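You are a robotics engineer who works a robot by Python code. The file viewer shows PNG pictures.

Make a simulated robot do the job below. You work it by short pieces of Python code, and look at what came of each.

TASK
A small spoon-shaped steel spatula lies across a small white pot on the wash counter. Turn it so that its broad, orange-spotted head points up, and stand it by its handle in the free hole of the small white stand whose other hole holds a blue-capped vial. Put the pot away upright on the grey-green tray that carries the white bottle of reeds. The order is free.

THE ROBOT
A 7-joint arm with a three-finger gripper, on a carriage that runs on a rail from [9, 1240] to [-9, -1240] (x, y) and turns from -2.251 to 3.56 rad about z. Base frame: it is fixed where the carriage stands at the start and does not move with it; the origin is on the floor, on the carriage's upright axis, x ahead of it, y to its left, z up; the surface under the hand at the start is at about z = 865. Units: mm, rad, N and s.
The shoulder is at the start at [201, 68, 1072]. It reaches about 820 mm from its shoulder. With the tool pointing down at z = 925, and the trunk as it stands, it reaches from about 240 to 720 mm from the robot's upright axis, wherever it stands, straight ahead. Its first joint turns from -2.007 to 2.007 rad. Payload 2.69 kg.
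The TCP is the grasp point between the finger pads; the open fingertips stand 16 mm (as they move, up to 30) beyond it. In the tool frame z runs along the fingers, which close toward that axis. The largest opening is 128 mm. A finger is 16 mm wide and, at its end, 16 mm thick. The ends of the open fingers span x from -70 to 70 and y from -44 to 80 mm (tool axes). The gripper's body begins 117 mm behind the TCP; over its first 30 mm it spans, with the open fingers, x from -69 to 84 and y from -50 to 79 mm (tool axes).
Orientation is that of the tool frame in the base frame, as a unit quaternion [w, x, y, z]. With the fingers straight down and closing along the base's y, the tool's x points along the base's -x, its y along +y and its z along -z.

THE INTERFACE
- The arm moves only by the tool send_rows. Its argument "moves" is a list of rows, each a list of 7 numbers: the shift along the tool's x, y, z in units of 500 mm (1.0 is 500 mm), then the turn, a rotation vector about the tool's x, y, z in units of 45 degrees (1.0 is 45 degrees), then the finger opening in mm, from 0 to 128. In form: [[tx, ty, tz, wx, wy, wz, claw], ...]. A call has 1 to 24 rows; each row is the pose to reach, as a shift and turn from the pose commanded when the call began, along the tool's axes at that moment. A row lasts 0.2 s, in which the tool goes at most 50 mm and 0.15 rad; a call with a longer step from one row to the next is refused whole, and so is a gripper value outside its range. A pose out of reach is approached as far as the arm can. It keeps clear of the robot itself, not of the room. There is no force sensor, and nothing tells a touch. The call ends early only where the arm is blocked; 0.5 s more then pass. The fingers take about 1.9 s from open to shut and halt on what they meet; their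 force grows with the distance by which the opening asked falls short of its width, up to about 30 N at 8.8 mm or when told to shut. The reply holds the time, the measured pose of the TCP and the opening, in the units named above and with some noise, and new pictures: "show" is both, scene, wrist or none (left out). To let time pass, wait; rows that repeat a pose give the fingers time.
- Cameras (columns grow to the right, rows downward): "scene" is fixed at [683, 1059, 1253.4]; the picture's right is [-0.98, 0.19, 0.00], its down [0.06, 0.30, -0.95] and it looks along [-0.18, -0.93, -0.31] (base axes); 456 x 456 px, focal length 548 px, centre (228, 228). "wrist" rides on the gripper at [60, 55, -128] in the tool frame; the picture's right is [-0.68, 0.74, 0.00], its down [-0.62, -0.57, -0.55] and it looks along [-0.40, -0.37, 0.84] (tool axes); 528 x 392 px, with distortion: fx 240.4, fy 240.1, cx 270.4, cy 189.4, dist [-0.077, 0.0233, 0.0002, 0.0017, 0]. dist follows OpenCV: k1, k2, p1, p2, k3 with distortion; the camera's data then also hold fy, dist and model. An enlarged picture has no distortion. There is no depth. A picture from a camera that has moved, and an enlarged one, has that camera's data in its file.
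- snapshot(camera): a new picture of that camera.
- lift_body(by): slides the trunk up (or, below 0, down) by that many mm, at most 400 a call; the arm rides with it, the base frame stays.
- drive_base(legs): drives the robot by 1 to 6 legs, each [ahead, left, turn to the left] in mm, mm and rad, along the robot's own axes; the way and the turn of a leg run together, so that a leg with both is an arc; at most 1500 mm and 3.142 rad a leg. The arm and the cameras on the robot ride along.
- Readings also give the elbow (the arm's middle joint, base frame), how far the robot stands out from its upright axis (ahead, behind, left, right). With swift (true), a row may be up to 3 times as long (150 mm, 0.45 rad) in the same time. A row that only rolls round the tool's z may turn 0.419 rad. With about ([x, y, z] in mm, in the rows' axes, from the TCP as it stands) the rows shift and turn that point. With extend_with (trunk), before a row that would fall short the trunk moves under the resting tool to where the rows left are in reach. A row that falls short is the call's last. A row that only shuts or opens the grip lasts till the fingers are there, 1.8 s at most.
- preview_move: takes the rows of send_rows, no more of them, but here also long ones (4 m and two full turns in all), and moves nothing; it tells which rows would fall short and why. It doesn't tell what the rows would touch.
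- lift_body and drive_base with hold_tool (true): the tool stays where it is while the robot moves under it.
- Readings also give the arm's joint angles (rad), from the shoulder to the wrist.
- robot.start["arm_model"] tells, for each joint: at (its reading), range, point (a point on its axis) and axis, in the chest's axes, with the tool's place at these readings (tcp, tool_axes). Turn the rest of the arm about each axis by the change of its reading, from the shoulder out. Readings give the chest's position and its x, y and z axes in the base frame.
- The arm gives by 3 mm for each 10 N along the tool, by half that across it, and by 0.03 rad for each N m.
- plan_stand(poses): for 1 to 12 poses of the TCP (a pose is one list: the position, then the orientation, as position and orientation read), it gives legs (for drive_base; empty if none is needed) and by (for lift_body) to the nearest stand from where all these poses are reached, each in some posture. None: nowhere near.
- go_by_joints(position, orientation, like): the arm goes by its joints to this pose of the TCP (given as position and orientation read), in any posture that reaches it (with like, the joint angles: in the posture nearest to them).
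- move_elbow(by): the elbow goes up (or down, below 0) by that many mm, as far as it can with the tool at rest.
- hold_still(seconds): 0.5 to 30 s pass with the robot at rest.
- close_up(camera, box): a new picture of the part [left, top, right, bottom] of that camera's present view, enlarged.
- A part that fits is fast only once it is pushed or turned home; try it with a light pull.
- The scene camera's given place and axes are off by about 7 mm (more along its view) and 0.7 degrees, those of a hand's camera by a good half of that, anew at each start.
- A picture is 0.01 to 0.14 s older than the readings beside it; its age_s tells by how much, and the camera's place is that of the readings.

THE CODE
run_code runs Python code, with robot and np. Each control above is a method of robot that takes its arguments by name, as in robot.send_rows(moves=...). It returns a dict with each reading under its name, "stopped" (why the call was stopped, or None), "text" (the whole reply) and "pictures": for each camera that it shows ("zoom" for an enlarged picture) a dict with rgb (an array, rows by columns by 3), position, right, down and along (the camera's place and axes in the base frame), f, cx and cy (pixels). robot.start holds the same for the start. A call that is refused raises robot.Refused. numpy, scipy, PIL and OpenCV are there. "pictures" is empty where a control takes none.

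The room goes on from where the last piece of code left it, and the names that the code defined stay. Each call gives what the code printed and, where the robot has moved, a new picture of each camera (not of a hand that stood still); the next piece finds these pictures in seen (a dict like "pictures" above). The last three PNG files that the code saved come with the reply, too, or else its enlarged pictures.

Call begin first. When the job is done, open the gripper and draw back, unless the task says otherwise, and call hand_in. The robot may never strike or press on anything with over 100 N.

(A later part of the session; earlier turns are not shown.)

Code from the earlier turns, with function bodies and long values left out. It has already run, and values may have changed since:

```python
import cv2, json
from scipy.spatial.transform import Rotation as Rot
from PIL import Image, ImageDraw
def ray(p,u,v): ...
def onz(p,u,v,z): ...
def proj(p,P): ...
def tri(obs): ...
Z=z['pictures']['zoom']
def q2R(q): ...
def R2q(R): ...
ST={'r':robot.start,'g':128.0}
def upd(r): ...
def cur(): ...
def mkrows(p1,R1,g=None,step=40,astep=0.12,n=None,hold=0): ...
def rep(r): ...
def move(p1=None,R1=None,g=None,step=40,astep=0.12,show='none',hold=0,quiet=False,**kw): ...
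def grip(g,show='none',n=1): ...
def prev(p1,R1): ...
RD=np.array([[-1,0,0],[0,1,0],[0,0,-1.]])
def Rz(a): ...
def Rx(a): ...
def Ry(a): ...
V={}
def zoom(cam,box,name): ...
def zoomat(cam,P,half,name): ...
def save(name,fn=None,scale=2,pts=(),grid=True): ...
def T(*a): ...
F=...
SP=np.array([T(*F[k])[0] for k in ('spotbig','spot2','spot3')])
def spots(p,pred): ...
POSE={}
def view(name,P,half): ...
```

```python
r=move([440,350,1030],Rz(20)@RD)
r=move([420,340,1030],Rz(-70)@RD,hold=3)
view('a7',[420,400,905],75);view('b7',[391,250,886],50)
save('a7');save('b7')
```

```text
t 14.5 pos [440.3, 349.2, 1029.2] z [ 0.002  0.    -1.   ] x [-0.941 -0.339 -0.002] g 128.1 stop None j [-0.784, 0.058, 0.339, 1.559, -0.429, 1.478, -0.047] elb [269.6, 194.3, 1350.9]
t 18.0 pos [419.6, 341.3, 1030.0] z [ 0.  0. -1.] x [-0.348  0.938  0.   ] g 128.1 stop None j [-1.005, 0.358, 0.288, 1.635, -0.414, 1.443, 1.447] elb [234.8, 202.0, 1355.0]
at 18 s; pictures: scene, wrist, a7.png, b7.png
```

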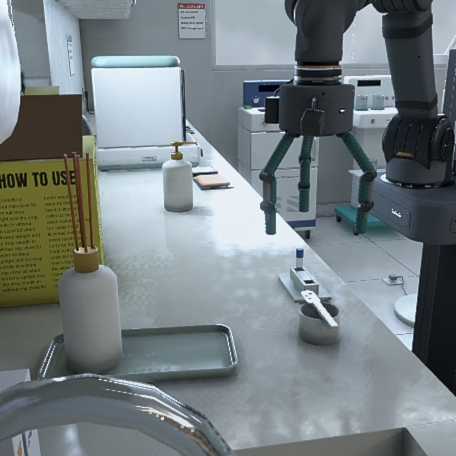

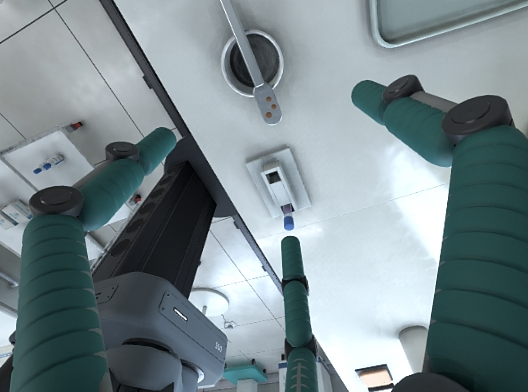

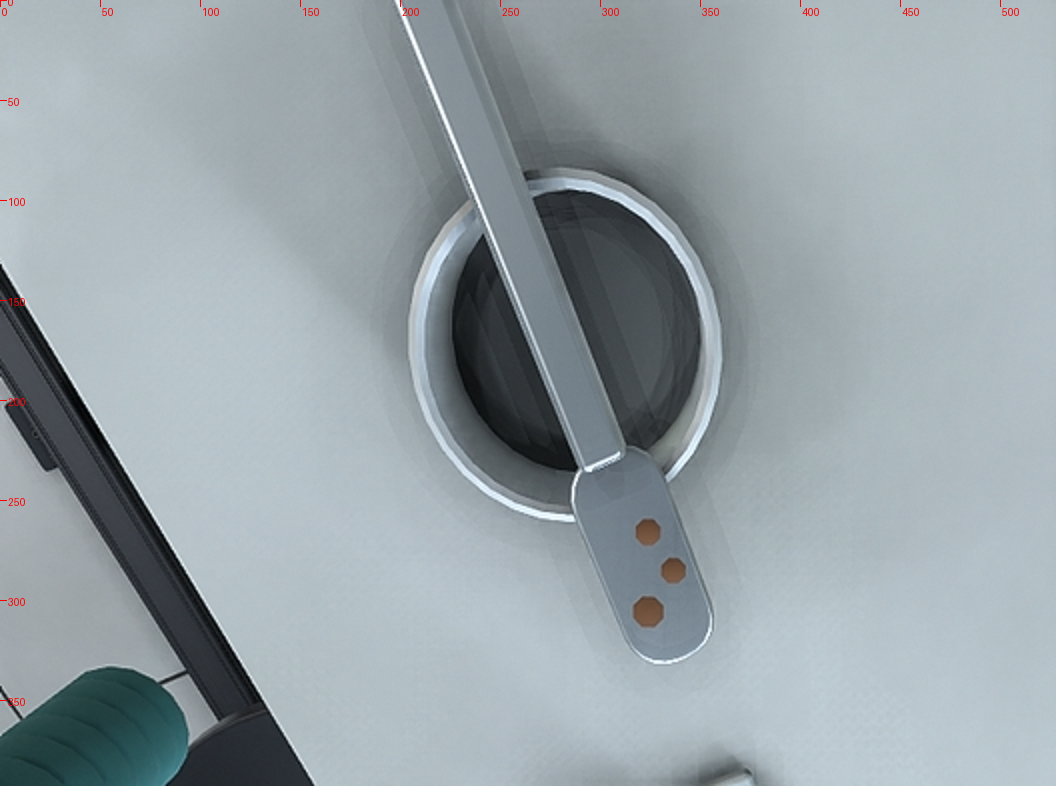

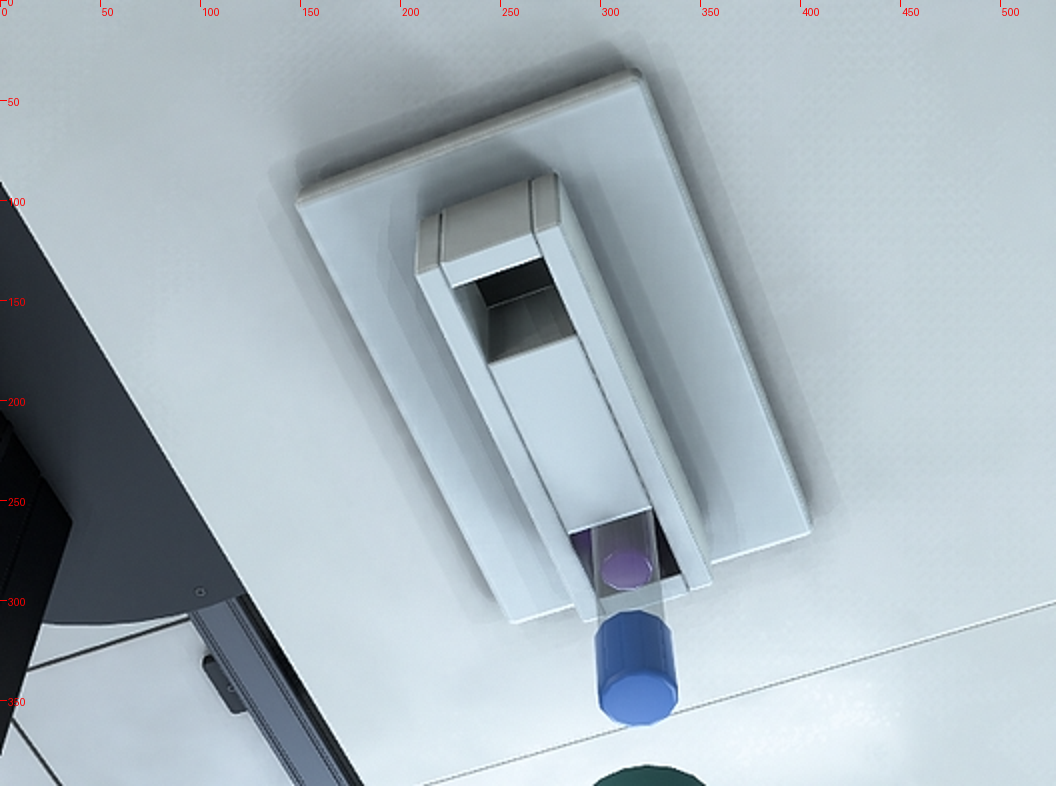

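```python
from scipy.optimize import least_squares
F['h_-x+y']+= [('b5',711,361),('b6',582,396),('b7',452,287)]
F['h_+x+y']+= [('b5',697,494),('b6',473,401),('b7',542,257)]
F['h_+x-y']+= [('b5',572,453),('b6',479,269),('b7',577,335)]
F['h_-x-y']+= [('b5',582,316),('b6',592,265),('b7',489,363)]
F['h2_-x+y']+= [('b5',259,197),('b7',569,532)]
F['h2_+x+y']+= [('b5',260,343),('b7',651,507)]
F['holebottom']+=[('b5',622,442)]
F['cap']+=[('b7',638,698)]
OBS={}
for k in ('h_-x+y','h_+x+y','h_+x-y','h_-x-y','h2_-x+y','h2_+x+y','holebottom','cap'):
    OBS[k]=[(n,u/2-0.4,v/2-0.4) for n,u,v in F[k]]
for k in range(3): OBS['sp%d'%k]=[]
for n in ('a1','a2','a3','a5','a6','a7'):
    c=spots(V[n],SP)
    for k in range(3): OBS['sp%d'%k].append((n,*c[k]))
def corr(p,x):
    q=dict(p); C=np.column_stack([p['right'],p['down'],p['along']])
    U,_,Vt=np.linalg.svd(C); C=U@Vt
    C2=C@Rot.from_rotvec(x[3:6]).as_matrix()
    q['position']=np.array(p['position'])+C@x[:3]; q['right'],q['down'],q['along']=C2.T
    return q
def BA():
    keys=list(OBS)
    P0=np.array([tri([(V[n],u,v) for n,u,v in OBS[k]])[0] for k in keys])
    def res(x):
        out=[];cs={}
        for i,k in enumerate(keys):
            P=x[6+3*i:9+3*i]
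            for n,u,v in OBS[k]:
                if n not in cs: cs[n]=corr(V[n],x)
                p=cs[n]
                out+=list((proj(p,P)-[u,v])*((P-p['position'])@p['along'])/p['f']/0.3)
        out+=list(x[:3]/3)+list(x[3:6]/0.006)
        return np.array(out)
    s=least_squares(res,np.r_[np.zeros(6),P0.ravel()],x_scale=np.r_[1,1,1,.005,.005,.005,np.ones(P0.size)])
    cov=np.linalg.inv(s.jac.T@s.jac)
    print('x',s.x[:3],np.degrees(s.x[3:6]),'sd',np.sqrt(np.diag(cov))[:3],'rms mm',np.sqrt(np.mean(s.fun[:-6]**2))*0.3)
    PP={k:s.x[6+3*i:9+3*i] for i,k in enumerate(keys)}
    for k in keys: print(k,PP[k])
    return s.x[:6],PP
XC,PP=BA()
```

```text
x [-1.932  1.639  2.791] [-0.348  0.126 -0.152] sd [0.423 1.67  2.482] rms mm 0.8189992327276876
h_-x+y [384.828 272.138 887.752]
h_+x+y [400.545 272.14  888.001]
h_+x-y [400.624 256.133 888.077]
h_-x-y [384.889 256.275 888.241]
h2_-x+y [384.847 216.702 886.611]
h2_+x+y [400.5   216.768 886.989]
holebottom [401.076 255.121 866.919]
cap [392.905 209.443 926.22 ]
sp0 [419.894 346.388 906.061]
sp1 [427.901 352.326 906.11 ]
sp2 [425.934 361.3   906.094]
at 18 s; pictures: none, as the robot has not moved
```

```python
from collections import defaultdict
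def resid():
    D=defaultdict(list)
    for k in OBS:
        for n,u,v in OBS[k]:
            p=corr(V[n],XC); o,d=ray(p,u,v); P=PP[k]
            D[n].append(onz(p,u,v,P[2])[:2]-P[:2])
    for n in sorted(D): print(n,np.mean(D[n],0),np.std(D[n],0),V[n]['position'],V[n]['along'])
resid()
for i in range(4):
    r=robot.hold_still(seconds=0.5); p=robot.snapshot(camera='wrist')['pictures']['wrist']
    print(r['position'],r['orientation'],r['robot x, y, heading'],r['chest position'],p['position'],p['along'],p['right'])
upd(r)
```

```text
a1 [ 0.629 -0.509] [0.004 0.01 ] [ 382.6  385.9 1187.4] [ 0.404 -0.373 -0.836]
a2 [0.586 1.386] [0.009 0.017] [ 311.6  416.  1136. ] [ 0.407 -0.371 -0.835]
a3 [ 0.26 -0.05] [0.011 0.014] [ 402.3  474.8 1124.9] [ 0.403 -0.378 -0.834]
a5 [-0.987 -1.822] [0.031 0.011] [ 348.9  344.  1143.9] [ 0.527  0.166 -0.833]
a6 [0.092 0.729] [0.003 0.012] [ 435.9  249.8 1156.9] [ 0.024  0.553 -0.833]
a7 [-0.698  0.434] [0.028 0.02 ] [ 451.1  415.5 1157. ] [-0.207 -0.508 -0.836]
b1 [ 0.719 -0.29 ] [0.302 0.237] [ 382.6  385.9 1187.4] [ 0.404 -0.373 -0.836]
b2 [0.461 1.282] [0.346 0.233] [ 311.6  416.  1136. ] [ 0.407 -0.371 -0.835]
b3 [ 0.398 -0.238] [0.264 0.392] [ 382.6  281.7 1148.3] [ 0.403 -0.365 -0.839]
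b5 [-1.009 -0.914] [0.064 0.21 ] [ 348.9  344.  1143.9] [ 0.527  0.166 -0.833]
b6 [-0.053  0.883] [0.125 0.101] [ 435.9  249.8 1156.9] [ 0.024  0.553 -0.833]
b7 [-0.746  0.159] [0.218 0.114] [ 451.1  415.5 1157. ] [-0.207 -0.508 -0.836]
[419.6, 341.2, 1030.0] [0.0, 0.57, 0.822, 0.0] [-2.0, 0.1, -0.0] [0.6, -0.4, 1092.3] [ 451.1  415.5 1157. ] [-0.206 -0.508 -0.836] [ 0.927 -0.375 -0.001]
[419.6, 341.2, 1030.0] [0.0, 0.57, 0.822, 0.0] [-2.0, 0.1, -0.0] [0.6, -0.4, 1092.3] [ 451.1  415.5 1157. ] [-0.206 -0.508 -0.836] [ 0.927 -0.375 -0.001]
[419.6, 341.2, 1030.0] [0.0, 0.57, 0.822, 0.0] [-2.0, 0.1, -0.0] [0.6, -0.4, 1092.3] [ 451.1  415.5 1157. ] [-0.206 -0.508 -0.836] [ 0.927 -0.375 -0.001]
[419.6, 341.2, 1030.0] [0.0, 0.57, 0.822, 0.0] [-2.0, 0.1, -0.0] [0.6, -0.4, 1092.3] [ 451.1  415.5 1157. ] [-0.206 -0.508 -0.836] [ 0.927 -0.375 -0.001]
at 20 s; pictures: scene, wrist
```

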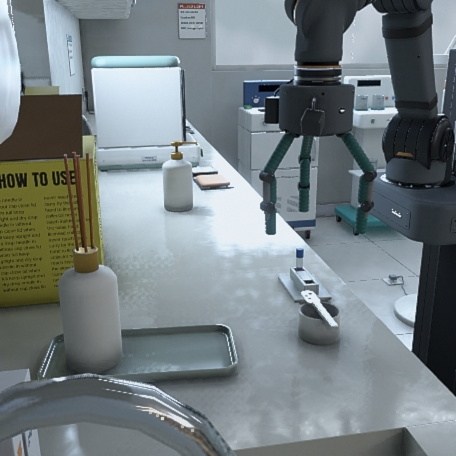

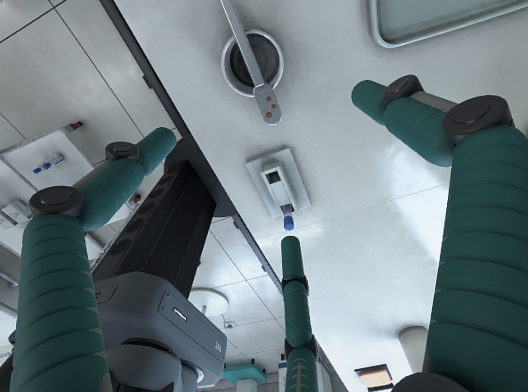

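```python
RP=Rz(90)@RD
r=move([424,370,1010],Rz(10)@RD)
r=move([424,398,990],RP,hold=2)
def both(tag,hs=40,hw=70,dz=0):
    p,R=cur(); P=p+R[:,2]*dz
    zoomat('scene',P,hs,'S'+tag); zoomat('wrist',P,hw,'W'+tag)
def montage(names,fn,scale=1):
    ims=[np.asarray(V[n]['rgb']).astype(np.uint8) for n in names]
    H=max(i.shape[0] for i in ims)
    im=np.hstack([np.pad(i,((0,H-i.shape[0]),(0,0),(0,0))) for i in ims])
    Image.fromarray(im).resize((int(im.shape[1]*scale),int(im.shape[0]*scale)),Image.BICUBIC).save(fn+'.png')
for g in (30,18,0):
    grip(g,n=2); both('g%d'%g)
montage(['Sg30','Sg18','Sg0'],'m1'); montage(['Wg30','Wg18','Wg0'],'m2')
```

```text
t 22.9 pos [425.8, 369.4, 1010.9] z [-0.002 -0.004 -1.   ] x [-0.985 -0.175  0.002] g 128.1 stop None j [-0.871, 0.115, 0.363, 1.602, -0.398, 1.396, 0.183] elb [259.2, 210.7, 1348.3]
t 26.0 pos [424.5, 398.3, 988.6] z [ 0.001  0.001 -1.   ] x [-0.006 -1.    -0.001] g 128.1 stop None j [-0.707, -0.173, 0.456, 1.545, -0.379, 1.346, -1.065] elb [279.3, 225.7, 1334.1]
t 27.7 pos [424.3, 397.9, 988.7] z [ 0.001  0.001 -1.   ] x [-0.006 -1.    -0.001] g 29.5 stop None j [-0.707, -0.173, 0.456, 1.545, -0.379, 1.344, -1.065] elb [280.4, 222.7, 1334.0]
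t 28.5 pos [424.3, 397.9, 988.7] z [ 0.001  0.001 -1.   ] x [-0.006 -1.    -0.001] g 17.6 stop None j [-0.707, -0.173, 0.456, 1.545, -0.379, 1.344, -1.065] elb [283.1, 221.9, 1333.8]
t 29.5 pos [424.3, 397.9, 988.7] z [ 0.001  0.001 -1.   ] x [-0.006 -1.    -0.001] g 2.2 stop None j [-0.707, -0.173, 0.456, 1.545, -0.379, 1.344, -1.065] elb [283.1, 221.9, 1333.8]
at 30 s; pictures: scene, wrist, m1.png, m2.png
```

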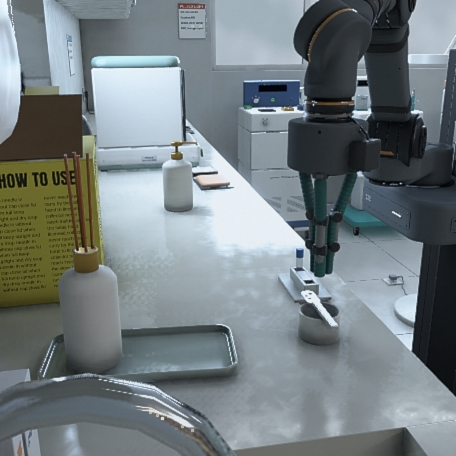

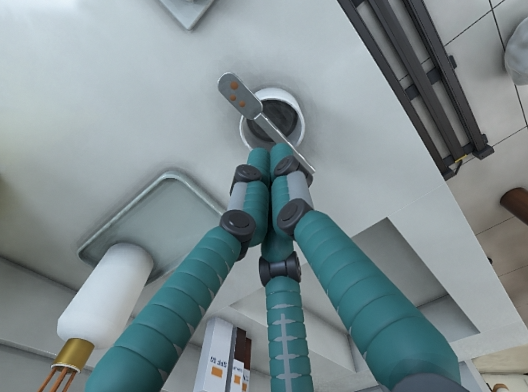

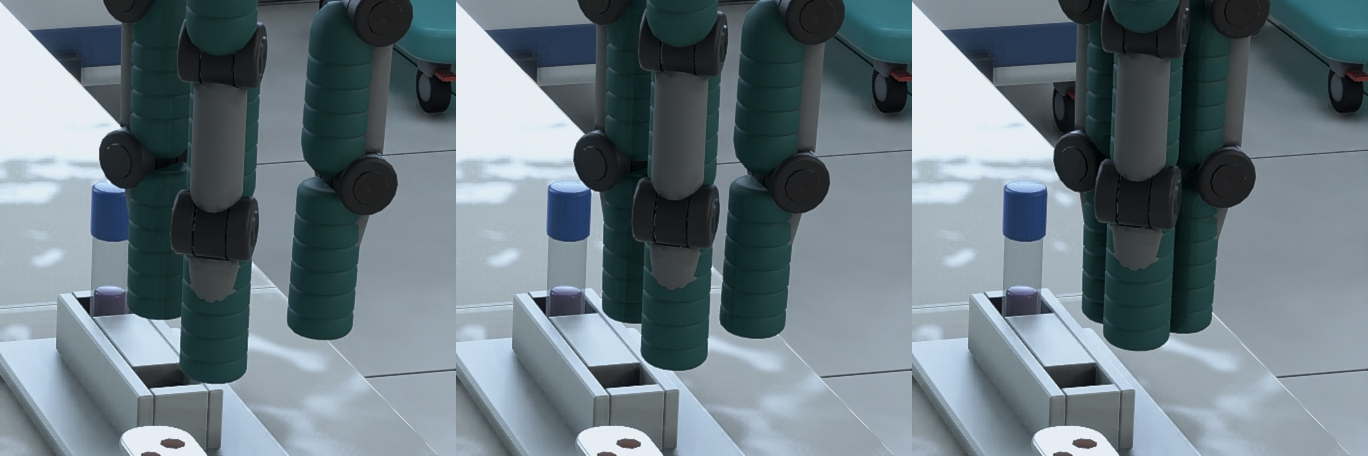

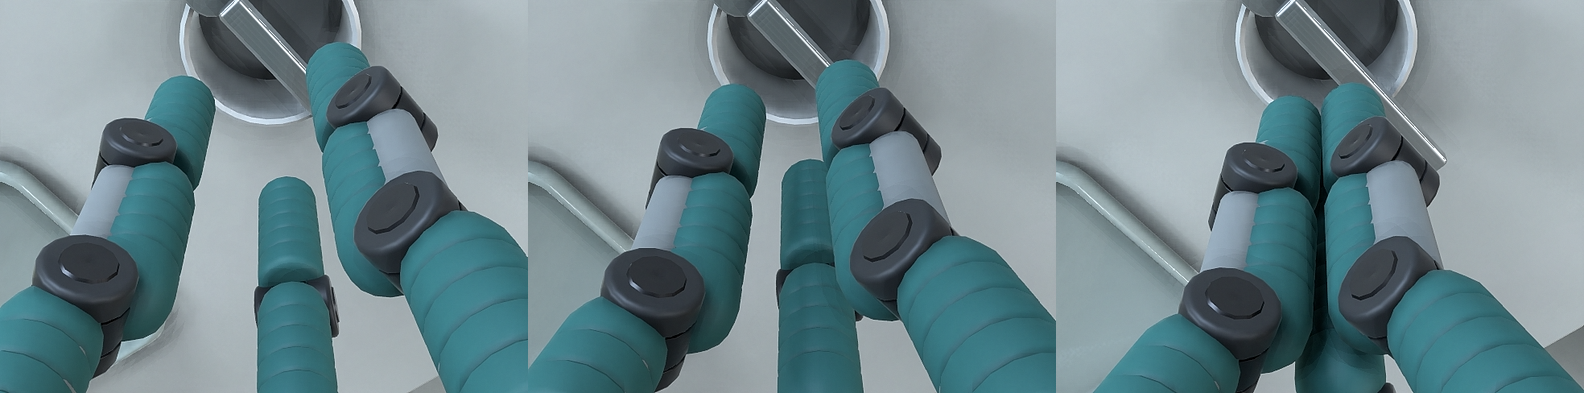

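```python
def C(n): return corr(V[n],XC)
def rectify(p,c,z,half=70,s=6):
    xs=np.arange(-half,half,1/s); 
    # image: right = +y , down = +x
    Y,X=np.meshgrid(c[1]+xs,c[0]+xs)
    Q=np.stack([X,Y,np.full_like(X,z)],-1)-p['position']
    zz=Q@p['along']; u=p['cx']+p['f']*(Q@p['right'])/zz; v=p['cy']+p['f']*(Q@p['down'])/zz
    im=cv2.remap(np.asarray(p['rgb']).astype(np.uint8),u.astype(np.float32),v.astype(np.float32),cv2.INTER_CUBIC)
    im=Image.fromarray(im); d=ImageDraw.Draw(im)
    for k in range(-half,half+1):
        if (round(c[1])+k)%10==0: px=(round(c[1])+k-c[1]+half)*s; d.line([(px,0),(px,8)],fill='red'); d.text((px+2,8),str(round(c[1])+k),fill='red')
        if (round(c[0])+k)%10==0: px=(round(c[0])+k-c[0]+half)*s; d.line([(0,px),(8,px)],fill='red'); d.text((10,px-5),str(round(c[0])+k),fill='red')
    return im
for n in ('a1','a3','a5'):
    rectify(C(n),(424,396),904,half=66,s=7).save('r_'+n+'.png')
```

```text
at 30 s; pictures: r_a1.png, r_a3.png, r_a5.png
```

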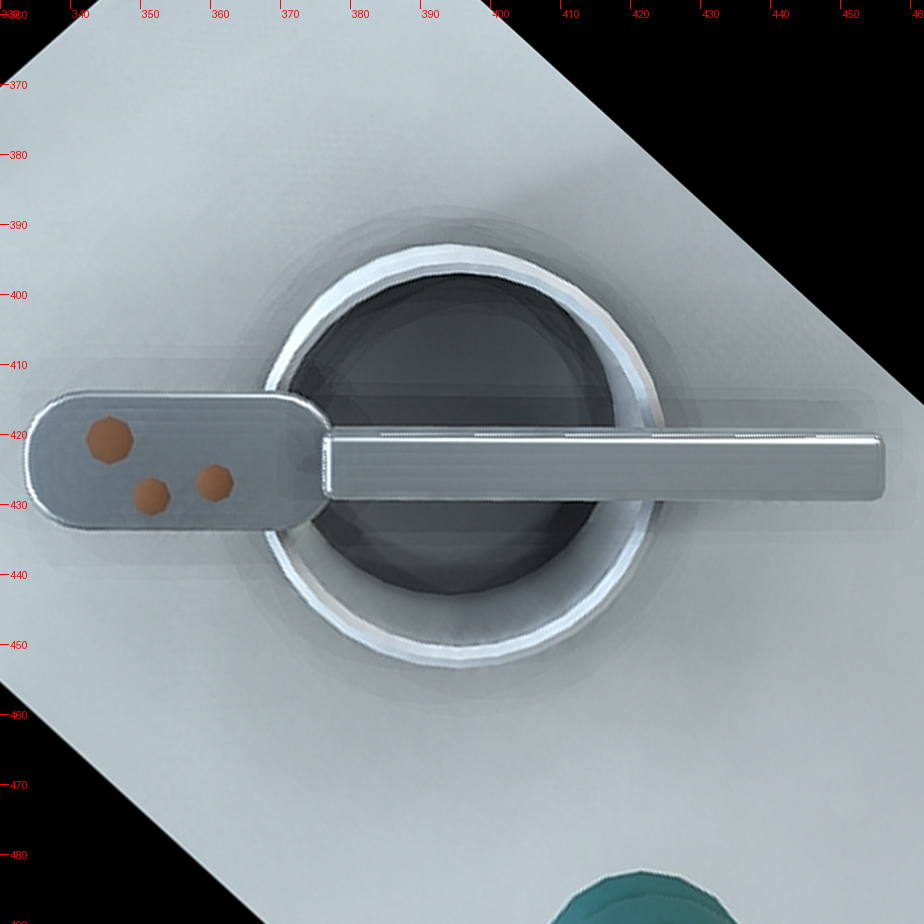

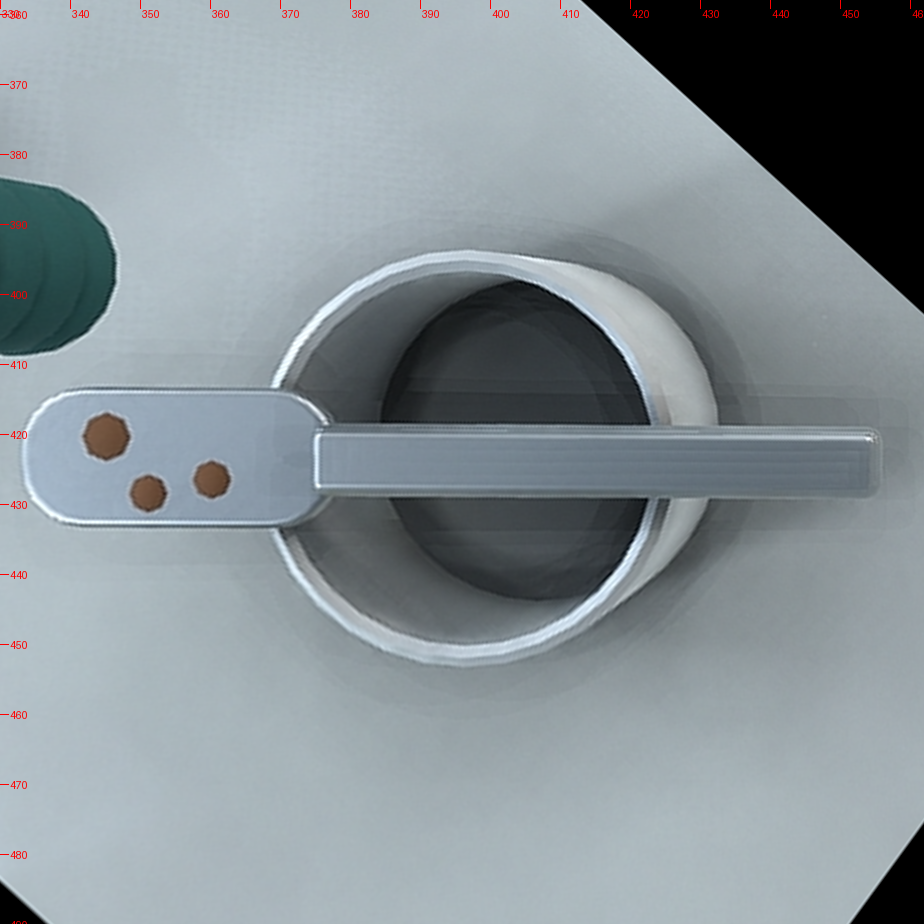

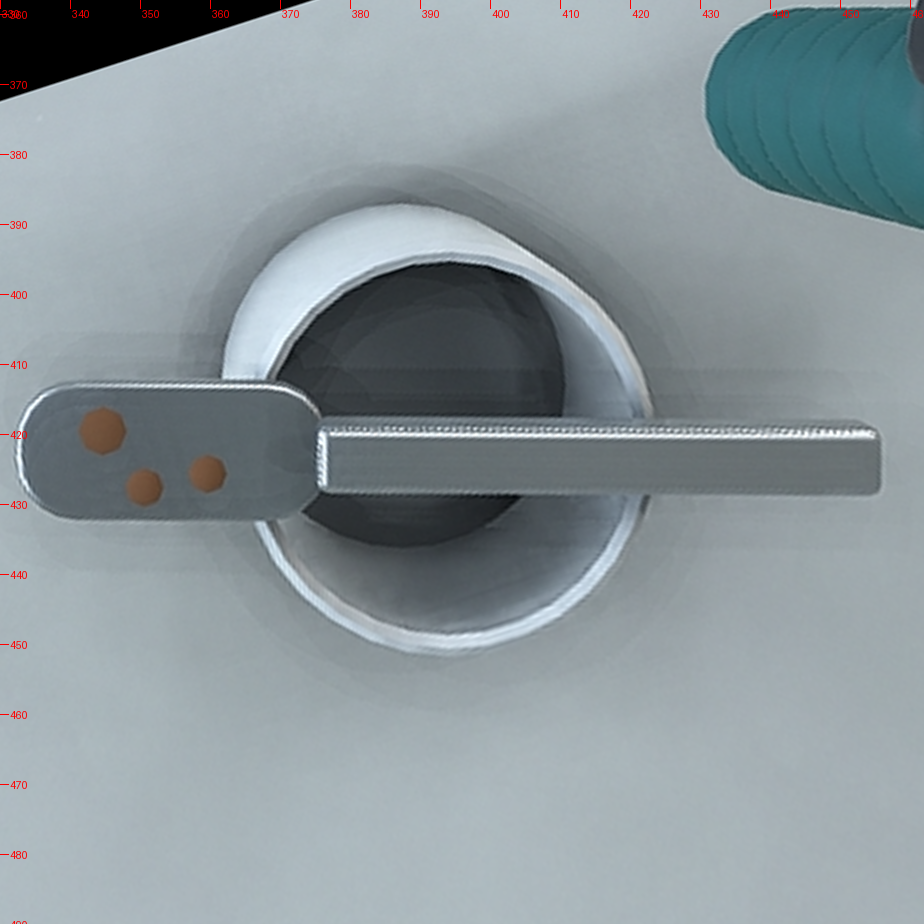

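```python
RH=np.column_stack([[0,0,1],[0,-1,0],[1,0,0]]).astype(float)
RI=Ry(4)@RH
print(RI)
def pose(p,R): return [*map(float,p),*R2q(R)]
pick=pose([427,396,933],RP); pickup=pose([427,396,1030],RP)
ins=pose([370,268,928],RI); pre=pose([370,268,1000],RI)
for ps in ([ins,pre],[ins,pre,pick,pickup]):
    r=robot.plan_stand(poses=ps); print(r['text'])
print(ST['r']['text'])
```

```text
[[ 0.07   0.     0.998]
 [ 0.    -1.     0.   ]
 [ 0.998  0.    -0.07 ]]
legs: []
by: 0.0
legs: []
by: 100.0
time: 29.5
position: [424.3, 397.9, 988.7]
orientation: [0.001, -0.705, 0.709, 0.0]
gripper_width: 2.2
joint angles: [-0.707, -0.173, 0.456, 1.545, -0.379, 1.344, -1.065]
elbow: [283.1, 221.9, 1333.8]
joints allow a turn about the tool's z of: [4.363, -1.92]
trunk travel left (down, up): [-709.0, 281.0]
robot x, y, heading: [-2.0, 0.1, -0.0]
stands out: [480.0, 218.0, 1451.0, 1451.0]
chest position: [0.6, -0.4, 1092.2]
chest axes: [[1.0, 0.0, 0.0], [0.0, 1.0, 0.0], [0.0, 0.0, 1.0]]
at 30 s; pictures: scene, wrist
```

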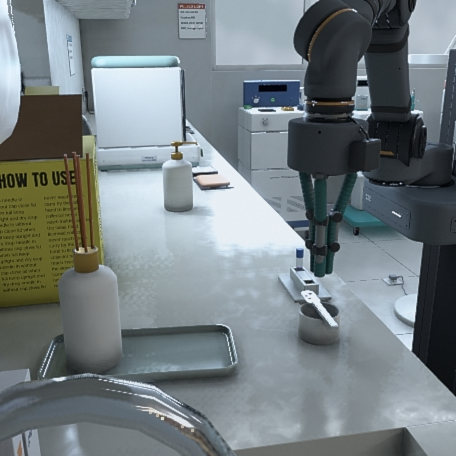

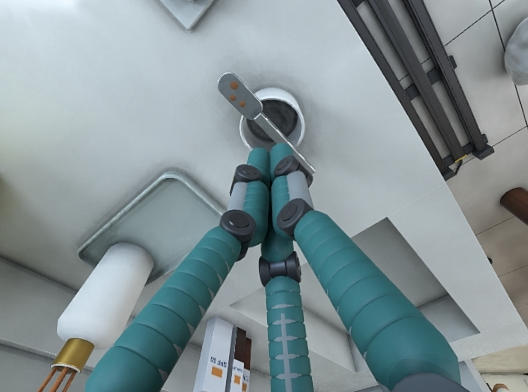

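```python
AM=robot.start['arm_model']
def fk(q,chest=None,Rc=None):
    Tm=np.eye(4); pts=[]
    for i in range(7):
        a=np.array(AM['axis'][i]); a=a/np.linalg.norm(a); p=np.array(AM['point'][i])
        pts.append((Tm@np.r_[p,1])[:3])
        Ri=Rot.from_rotvec(a*(q[i]-AM['at'][i])).as_matrix(); Ti=np.eye(4);Ti[:3,:3]=Ri;Ti[:3,3]=p-Ri@p
        Tm=Tm@Ti
    tcp=(Tm@np.r_[AM['tcp'],1])[:3]; R=Tm[:3,:3]@np.array(AM['tool_axes']).T
    if chest is None: chest=np.array(ST['r']['chest position']); Rc=np.array(ST['r']['chest axes']).T
    return chest+Rc@tcp,Rc@R,np.array([chest+Rc@p for p in pts])
print(fk(ST['r']['joint angles']))
def relrow(p0,R0,p1,R1,g):
    d=R0.T@(np.array(p1,float)-p0); w=Rot.from_matrix(R0.T@R1).as_rotvec()
    return [*map(float,d/500),*map(float,w/(np.pi/4)),float(g)]
def interp(pa,Ra,pb,Rb,n):
    w=Rot.from_matrix(Ra.T@Rb).as_rotvec()
    return [(np.array(pa)+(np.array(pb)-np.array(pa))*i/n,Ra@Rot.from_rotvec(w*i/n).as_matrix()) for i in range(1,n+1)]
def prevpath(wps,n=6):
    p0,R0=cur(); pa,Ra=p0,R0; rows=[]
    for pb,Rb in wps:
        rows+=[relrow(p0,R0,p,R,ST['g']) for p,R in interp(pa,Ra,pb,Rb,n)]; pa,Ra=pb,Rb
    r=robot.preview_move(moves=rows); print(r['text']); return r
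r=prevpath([([424,398,1040],RP),([400,300,1040],RI),([370,268,928],RI)],n=8)
print(r.keys())
```

```text
(array([425.417, 398.384, 989.317]), array([[-0.004, -1.   ,  0.002],
       [-1.   ,  0.004,  0.001],
       [-0.001, -0.002, -1.   ]]), array([[  60.6  ,   -0.4  ,  992.2  ],
       [ 179.921,  101.613, 1072.2  ],
       [ 179.921,  101.613, 1092.2  ],
       [ 280.66 ,  223.347, 1334.607],
       [ 333.158,  286.871, 1335.386],
       [ 424.941,  397.986, 1269.317],
       [ 425.057,  398.079, 1199.317]]))
every row is in reach
dict_keys(['stopped', 'text', 'every row is in reach', 'pictures'])
at 30 s; pictures: scene, wrist
```

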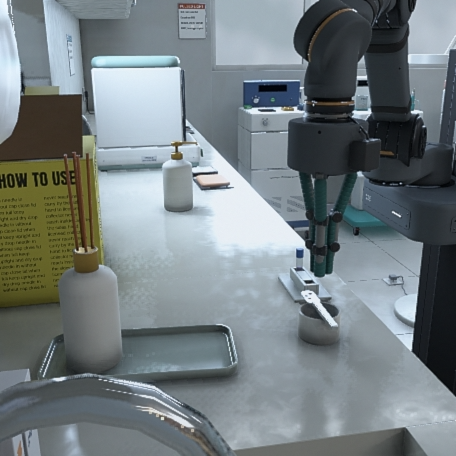

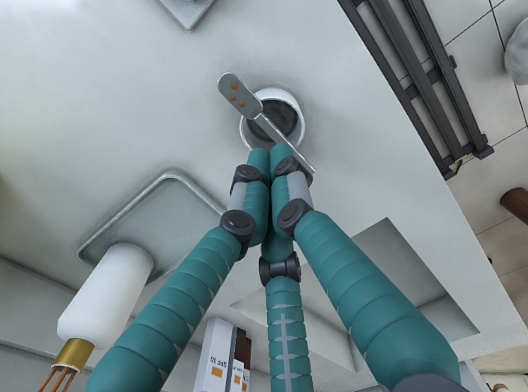

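```python
grip(20)
r=move([424,398,1040],RP)
r=move([400,300,1040],RI,astep=0.1,hold=2)
print(fk(r['joint angles'])[2]); print(r['text'])
```

```text
t 30.3 pos [424.3, 397.9, 988.7] z [ 0.001  0.001 -1.   ] x [-0.006 -1.    -0.001] g 20.1 stop None j [-0.707, -0.173, 0.456, 1.545, -0.379, 1.344, -1.065] elb [283.1, 221.9, 1333.8]
t 31.2 pos [423.4, 399.8, 1041.2] z [ 0.003  0.003 -1.   ] x [-0.006 -1.    -0.003] g 20.1 stop None j [-0.709, -0.175, 0.417, 1.386, -0.473, 1.592, -1.154] elb [272.0, 217.4, 1341.5]
t 36.0 pos [400.4, 299.2, 1039.4] z [ 0.998  0.004 -0.069] x [0.069 0.002 0.998] g 20.1 stop None j [-0.628, -1.253, 0.67, 2.581, -1.82, 1.77, -0.445] elb [125.8, 287.8, 1293.5]
[[  60.31     0.16   990.706]
 [ 187.302   92.47  1070.682]
 [ 187.3     92.478 1090.682]
 [ 124.509  288.644 1293.918]
 [ 116.347  314.058 1215.947]
 [ 121.605  297.466 1058.362]
 [ 191.438  297.604 1053.519]]
time: 36.0
position: [400.4, 299.2, 1039.4]
orientation: [-0.001, 0.731, 0.002, 0.682]
gripper_width: 20.1
joint angles: [-0.628, -1.253, 0.67, 2.581, -1.82, 1.77, -0.445]
elbow: [125.8, 287.8, 1293.5]
joints allow a turn about the tool's z of: [4.014, -2.443]
trunk travel left (down, up): [-709.0, 281.0]
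robot x, y, heading: [-2.0, 0.1, -0.0]
stands out: [431.0, 218.0, 1451.0, 1451.0]
chest position: [0.3, 0.2, 1090.7]
chest axes: [[1.0, 0.0, 0.0001], [0.0, 1.0, -0.0004], [-0.0001, 0.0004, 1.0]]
at 36 s; pictures: scene, wrist
```

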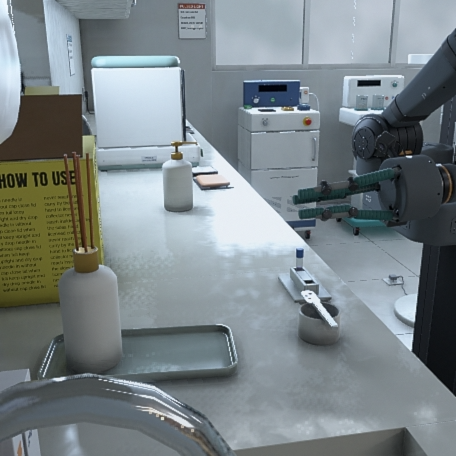

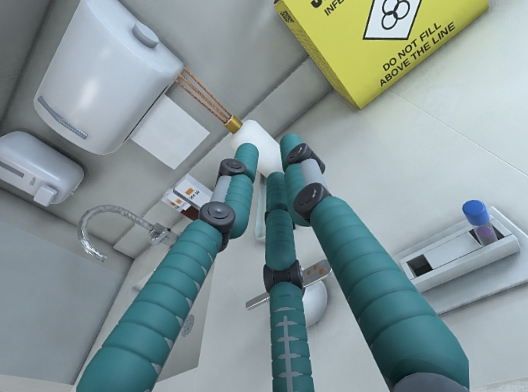

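```python
r=upd(robot.drive_base(legs=[[0,-120,0]],hold_tool=True)); print(r['text'])
r=move([360,268,1000],RI,hold=2)
r=move([360,268,965],RI,hold=2)
view('b8',[392,250,886],45); save('b8')
zoomat('scene',[340,268,930],75,'s8'); save('s8')
```

```text
time: 39.1
position: [401.5, 297.6, 1039.3]
orientation: [0.0, 0.733, 0.002, 0.68]
gripper_width: 20.1
joint angles: [-0.77, -0.963, 0.749, 2.145, -1.993, 1.864, -0.84]
elbow: [136.7, 205.8, 1275.5]
trunk travel left (down, up): [-708.0, 282.0]
robot x, y, heading: [-0.0, -122.0, 0.005]
stands out: [432.0, 219.0, 1572.0, 1329.0]
chest position: [-1.6, -121.7, 1090.8]
chest axes: [[1.0, -0.0014, -0.0001], [0.0014, 1.0, -0.0005], [0.0001, 0.0005, 1.0]]
t 40.1 pos [359.9, 266.8, 999.0] z [ 0.998  0.004 -0.066] x [0.066 0.002 0.998] g 20.1 stop None j [-0.801, -1.084, 0.874, 2.22, -1.838, 1.838, -0.627] elb [94.7, 224.3, 1246.8]
t 41.0 pos [359.8, 268.1, 963.4] z [ 0.997 -0.003 -0.071] x [ 0.071 -0.     0.998] g 20.1 stop None j [-0.796, -1.084, 0.997, 2.162, -1.829, 1.803, -0.548] elb [88.6, 236.8, 1216.3]
at 41 s; pictures: scene, wrist, b8.png, s8.png
```

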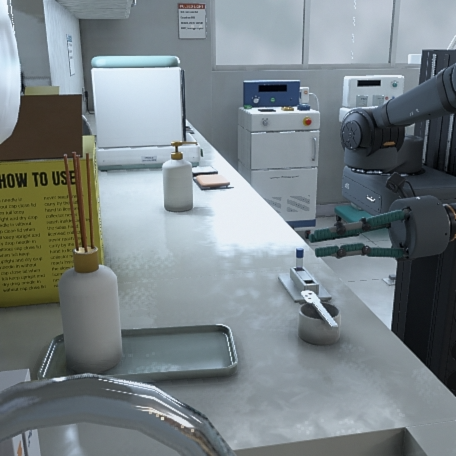

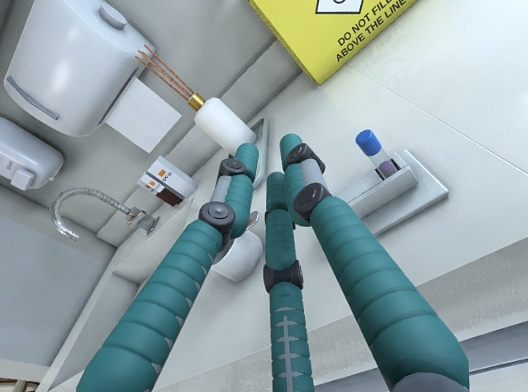

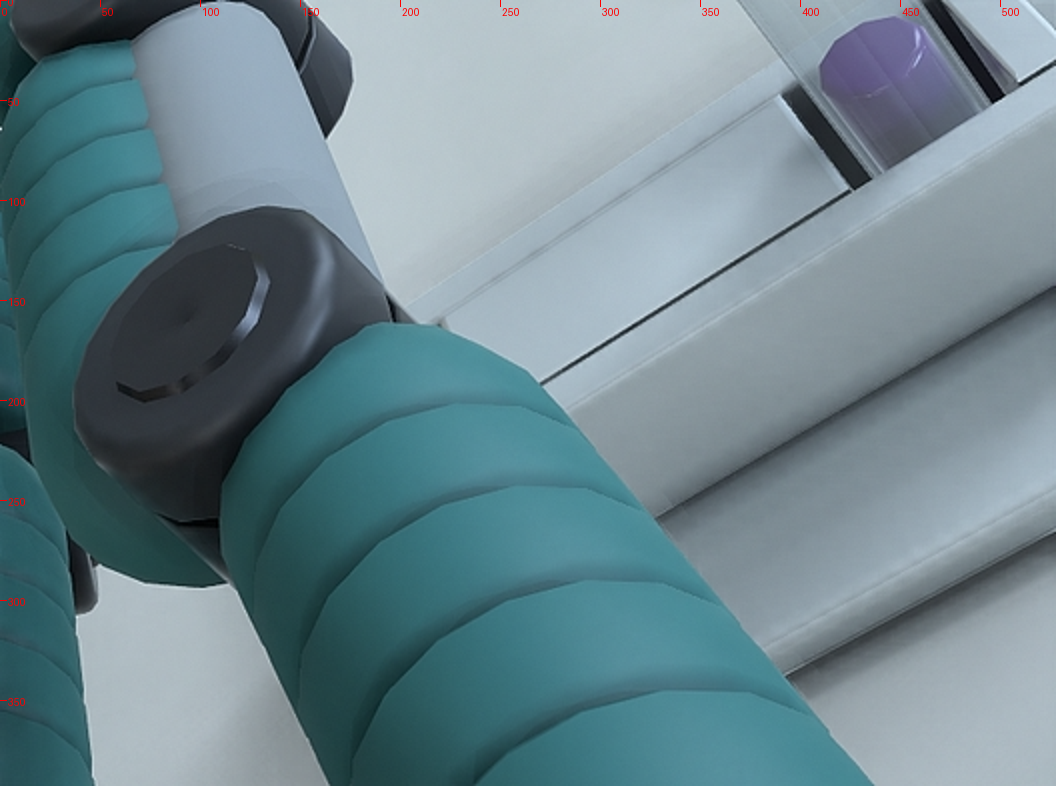

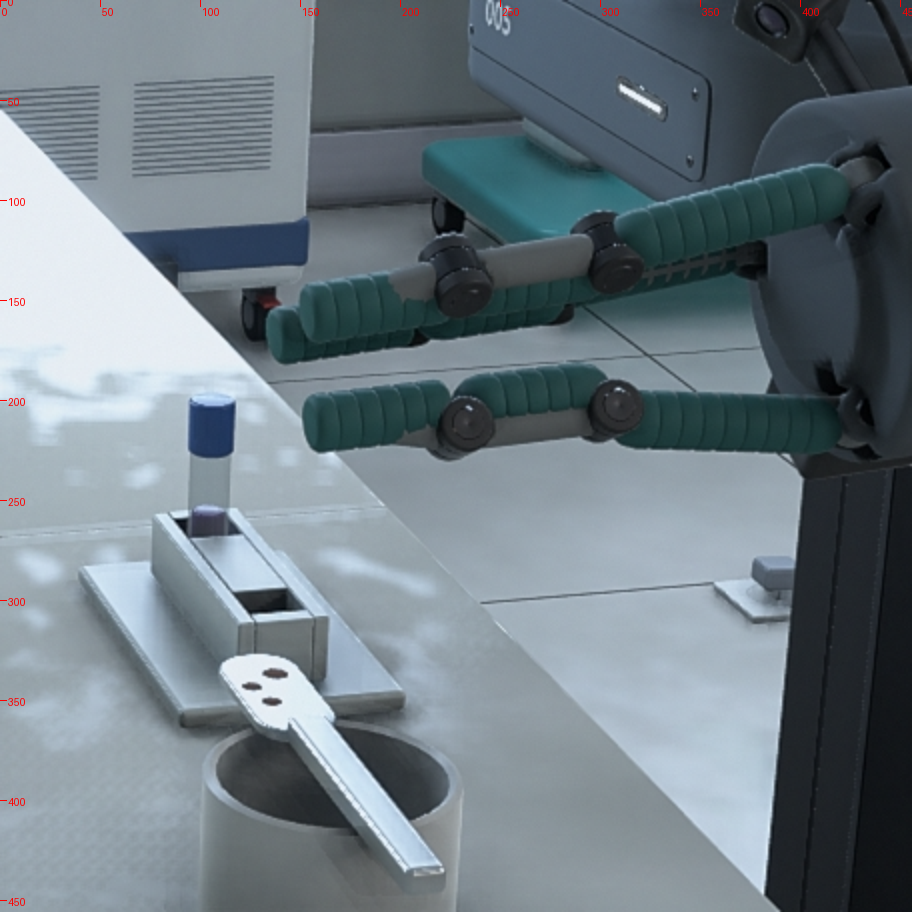

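```python
POSE['s8']=cur()
r=move([345,300,975],RI,hold=2)
view('b9',[392,245,890],55); save('b9')
r=move([370,290,1030],RI,hold=2)
view('b10',[392,245,890],55); save('b10')
```

```text
t 41.9 pos [344.4, 300.7, 976.0] z [ 0.997  0.    -0.075] x [0.075 0.    0.997] g 20.1 stop None j [-0.866, -1.012, 0.967, 2.066, -1.847, 1.854, -0.691] elb [84.6, 241.2, 1223.7]
t 42.7 pos [370.8, 290.1, 1030.2] z [ 0.997 -0.003 -0.072] x [0.072 0.003 0.997] g 20.1 stop None j [-0.82, -1.0, 0.773, 2.168, -1.915, 1.881, -0.796] elb [110.2, 211.1, 1272.0]
at 43 s; pictures: scene, wrist, b9.png, b10.png
```

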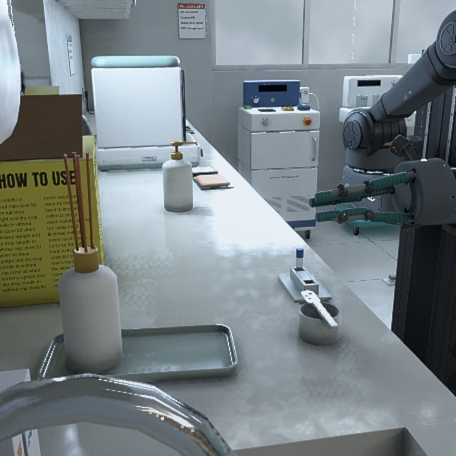

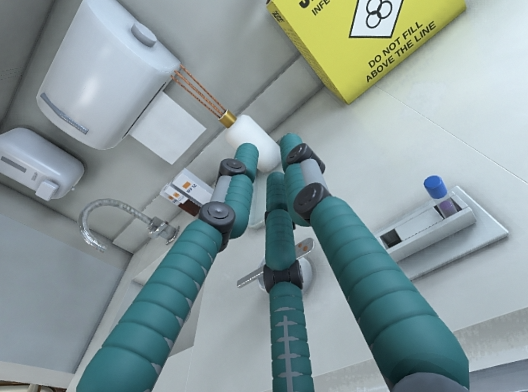

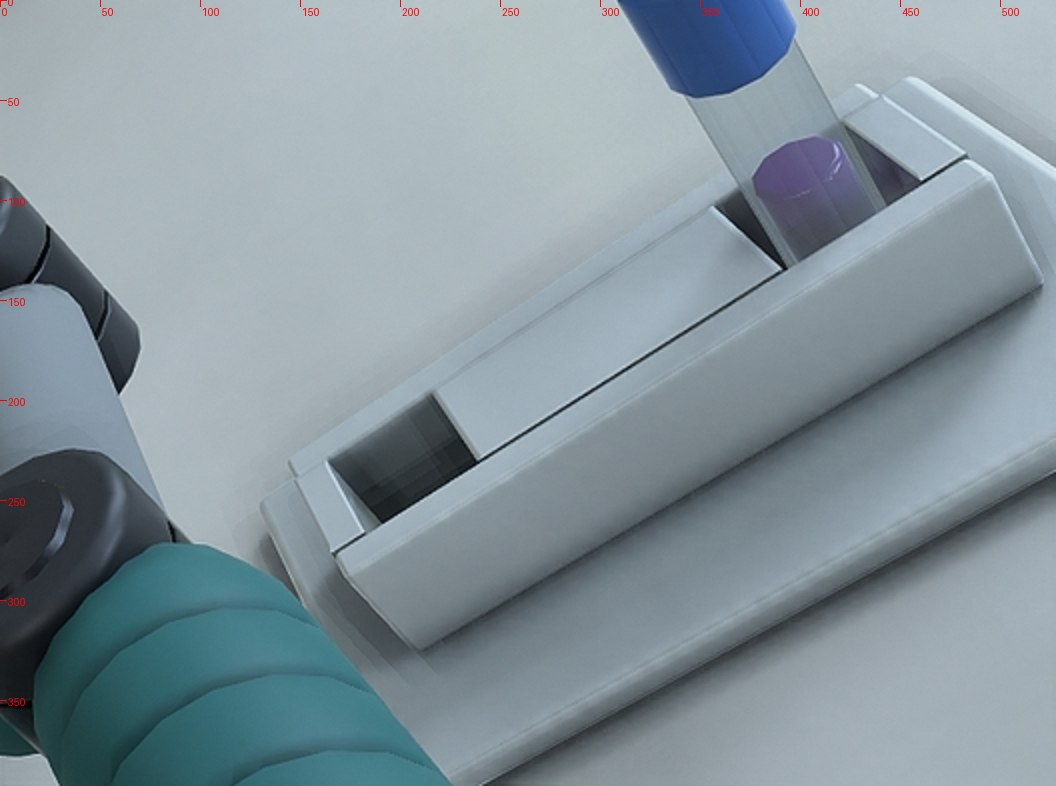

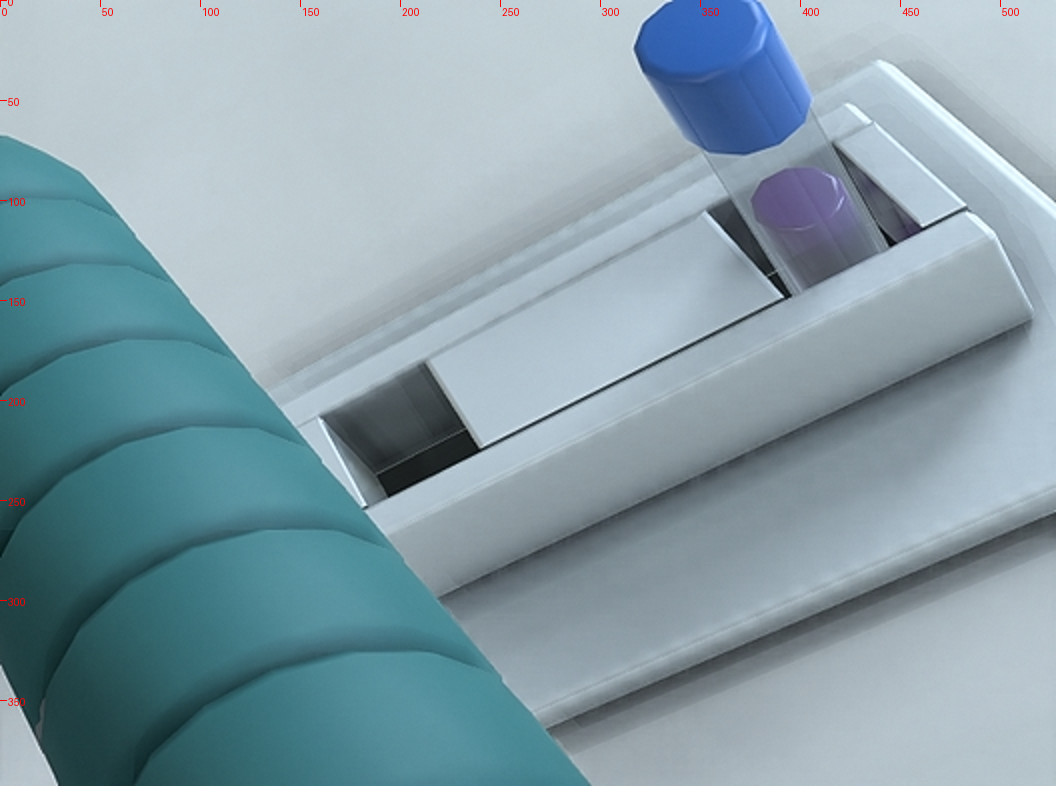

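```python
def add(k,*obs):
    OBS.setdefault(k,[])
    for n,u,v in obs: OBS[k].append((n,u/2-0.4,v/2-0.4))
add('h_-x+y',('b9',364,532),('b10',365,507))
add('h_+x+y',('b9',329,458),('b10',320,417))
add('h_+x-y',('b9',434,391),('b10',426,361))
add('h_-x-y',('b9',478,460),('b10',481,447))
add('h2_-x+y',('b9',784,269),('b10',785,298),('b8',851,190))
add('h2_+x+y',('b9',714,207),('b10',706,212),('b8',781,95))
add('h_+x-y',('b8',440,321))
add('holebottom',('b10',465,429))
add('cap',('b10',702,36))
# scene observations in s0 (unscaled)
for k,uv in {'sp0':(208,223),'sp1':(192,232),'sp2':(206,242),'h_+x-y':(182,168),'h_-x-y':(216,165),'cap':(165,37),'h_+x+y':(191,183),'h_-x+y':(227,180)}.items():
    OBS[k].append(('s0',uv[0]-0.3,uv[1]-0.3))
def BA2():
    keys=list(OBS)
    def vid(n): return n[1:] if n[0] in 'ab' else n
    vs=sorted({vid(n) for k in keys for n,_,_ in OBS[k] if n[0]!='s'})
    P0=np.array([PP[k] if k in PP else tri([(V[n],u,v) for n,u,v in OBS[k]])[0] for k in keys]); nk=len(keys)
    def cam(n,x):
        if n[0]=='s': return corr(V[n],x[6:12])
        i=vs.index(vid(n)); e=x[12+3*nk+6*i:18+3*nk+6*i]
        return corr(corr(V[n],x[:6]),e)
    def res(x):
        out=[];cs={}
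        for i,k in enumerate(keys):
            P=x[12+3*i:15+3*i]
            for n,u,v in OBS[k]:
                if n not in cs: cs[n]=cam(n,x)
                out+=list((proj(cs[n],P)-[u,v])/(1.0 if n[0]=='s' else 0.7))
        m=len(out)
        e=x[12+3*nk:].reshape(-1,6)
        out+=list(x[:3]/2.5)+list(x[3:6]/0.005)+list(x[6:9]/5)+list(x[9:12]/0.008)+list((e[:,:3]/0.6).ravel())+list((e[:,3:]/0.002).ravel())
        res.m=m
        return np.array(out)
    sc=np.r_[1,1,1,.005,.005,.005]
    s=least_squares(res,np.r_[XC,np.zeros(6),P0.ravel(),np.zeros(6*len(vs))],x_scale=np.r_[sc,sc,np.ones(P0.size),np.tile(sc,len(vs))],loss='soft_l1')
    cov=np.linalg.inv(s.jac.T@s.jac)
    print('wrist',s.x[:3],np.degrees(s.x[3:6]),'sd',np.sqrt(np.diag(cov))[:3],'rms',np.sqrt(np.mean(s.fun[:res.m]**2)))
    print('scene',s.x[6:9],np.degrees(s.x[9:12]))
    for i,v in enumerate(vs): e=s.x[12+3*nk+6*i:18+3*nk+6*i]; print(v,e[:3],e[3:]*1000)
    P={k:s.x[12+3*i:15+3*i] for i,k in enumerate(keys)}
    for k in keys: print(k,P[k])
    return s.x[:6],s.x[6:12],P
XC,XS,PP=BA2()
def C(n): return corr(V[n],XS if n[0] in 'sS' else XC)
```

```text
wrist [-0.719  3.935  1.202] [-0.048 -0.066 -0.232] sd [0.649 0.639 0.649] rms 0.8089498924203088
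scene [ 0.462 -0.242 -0.4  ] [-0.133 -0.169 -0.063]
1 [-0.137 -0.464 -0.293] [ 0.326 -0.59   1.045]
10 [-0.173  0.202  0.076] [-0.692 -0.154 -0.042]
2 [-1.15   0.135  0.753] [-0.526 -1.464 -0.619]
3 [-0.081 -0.003 -0.666] [ 1.954 -0.028 -0.856]
5 [0.735 1.007 0.104] [-1.552  2.306  0.131]
6 [-0.077 -0.266 -0.002] [ 0.586  0.025 -0.701]
7 [ 0.225  0.052 -0.047] [-0.363 -0.016  0.657]
8 [0.507 0.02  0.229] [0.131 0.777 0.351]
9 [-0.116 -0.184 -0.039] [ 0.202 -0.513 -0.461]
h_-x+y [384.546 272.472 889.702]
h_+x+y [400.327 272.255 889.515]
h_+x-y [400.363 256.221 889.368]
h_-x-y [384.611 256.364 889.635]
h2_-x+y [384.521 217.522 889.214]
h2_+x+y [400.217 217.499 889.453]
holebottom [399.864 257.268 872.964]
cap [392.263 209.424 927.85 ]
sp0 [419.789 346.536 907.763]
sp1 [427.824 352.472 907.704]
sp2 [425.832 361.467 907.742]
at 43 s; pictures: none, as the robot has not moved
```

```python
def circ(c,r,ax1,ax2,n=36):
    t=np.linspace(0,2*np.pi,n+1); return [np.array(c)+r*(np.cos(a)*np.array(ax1)+np.sin(a)*np.array(ax2)) for a in t]
def tips(p,R,g,tz):
    out=[]
    for a in (90,210,330):
        c=p+R@np.array([(g/2+8)*np.cos(np.radians(a)),(g/2+8)*np.sin(np.radians(a)),tz]); out.append(circ(c,8,R[:,0],R[:,1]))
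    return out
def over(name,polys,fn=None,scale=2,crop=None,cam=None):
    p=cam or C(name); im=Image.fromarray(np.asarray(p['rgb']).astype(np.uint8)); im=im.resize((im.width*scale,im.height*scale),Image.BICUBIC); d=ImageDraw.Draw(im)
    cols=['red','yellow','magenta','cyan','lime','orange']
    for i,grp in enumerate(polys):
        for pl in grp:
            d.line([tuple((proj(p,P)+0.5)*scale-0.5) for P in pl],fill=cols[i%6],width=1)
    if crop: im=im.crop([c*scale for c in crop])
    im.save((fn or 'o_'+name)+'.png')
pg=np.array([424.3,397.9,988.7]);Rg=q2R([0.001,-0.705,0.709,0.0])
over('Wg30',[tips(pg,Rg,29.5,30)],scale=3,crop=[120,0,420,260])
over('Sg30',[tips(pg,Rg,29.5,30)],scale=2)
over('s8',[tips(*POSE['s8'],20.1,30)],scale=4,crop=[80,110,280,330])
for o in OBS['holebottom']:
    p=C(o[0]); oo,d=ray(p,o[1],o[2]); 
    t=np.linalg.lstsq(d[:2,None],(PP['h_+x-y'][:2]-oo[:2]),rcond=None)[0][0]; print(o[0],oo+d*t)
```

```text
b1 [400.643 256.256 870.961]
b2 [401.489 256.853 869.713]
b3 [400.816 256.548 876.624]
b5 [398.961 255.496 873.131]
b10 [400.178 257.715 872.515]
at 43 s; pictures: o_Wg30.png, o_Sg30.png, o_s8.png
```

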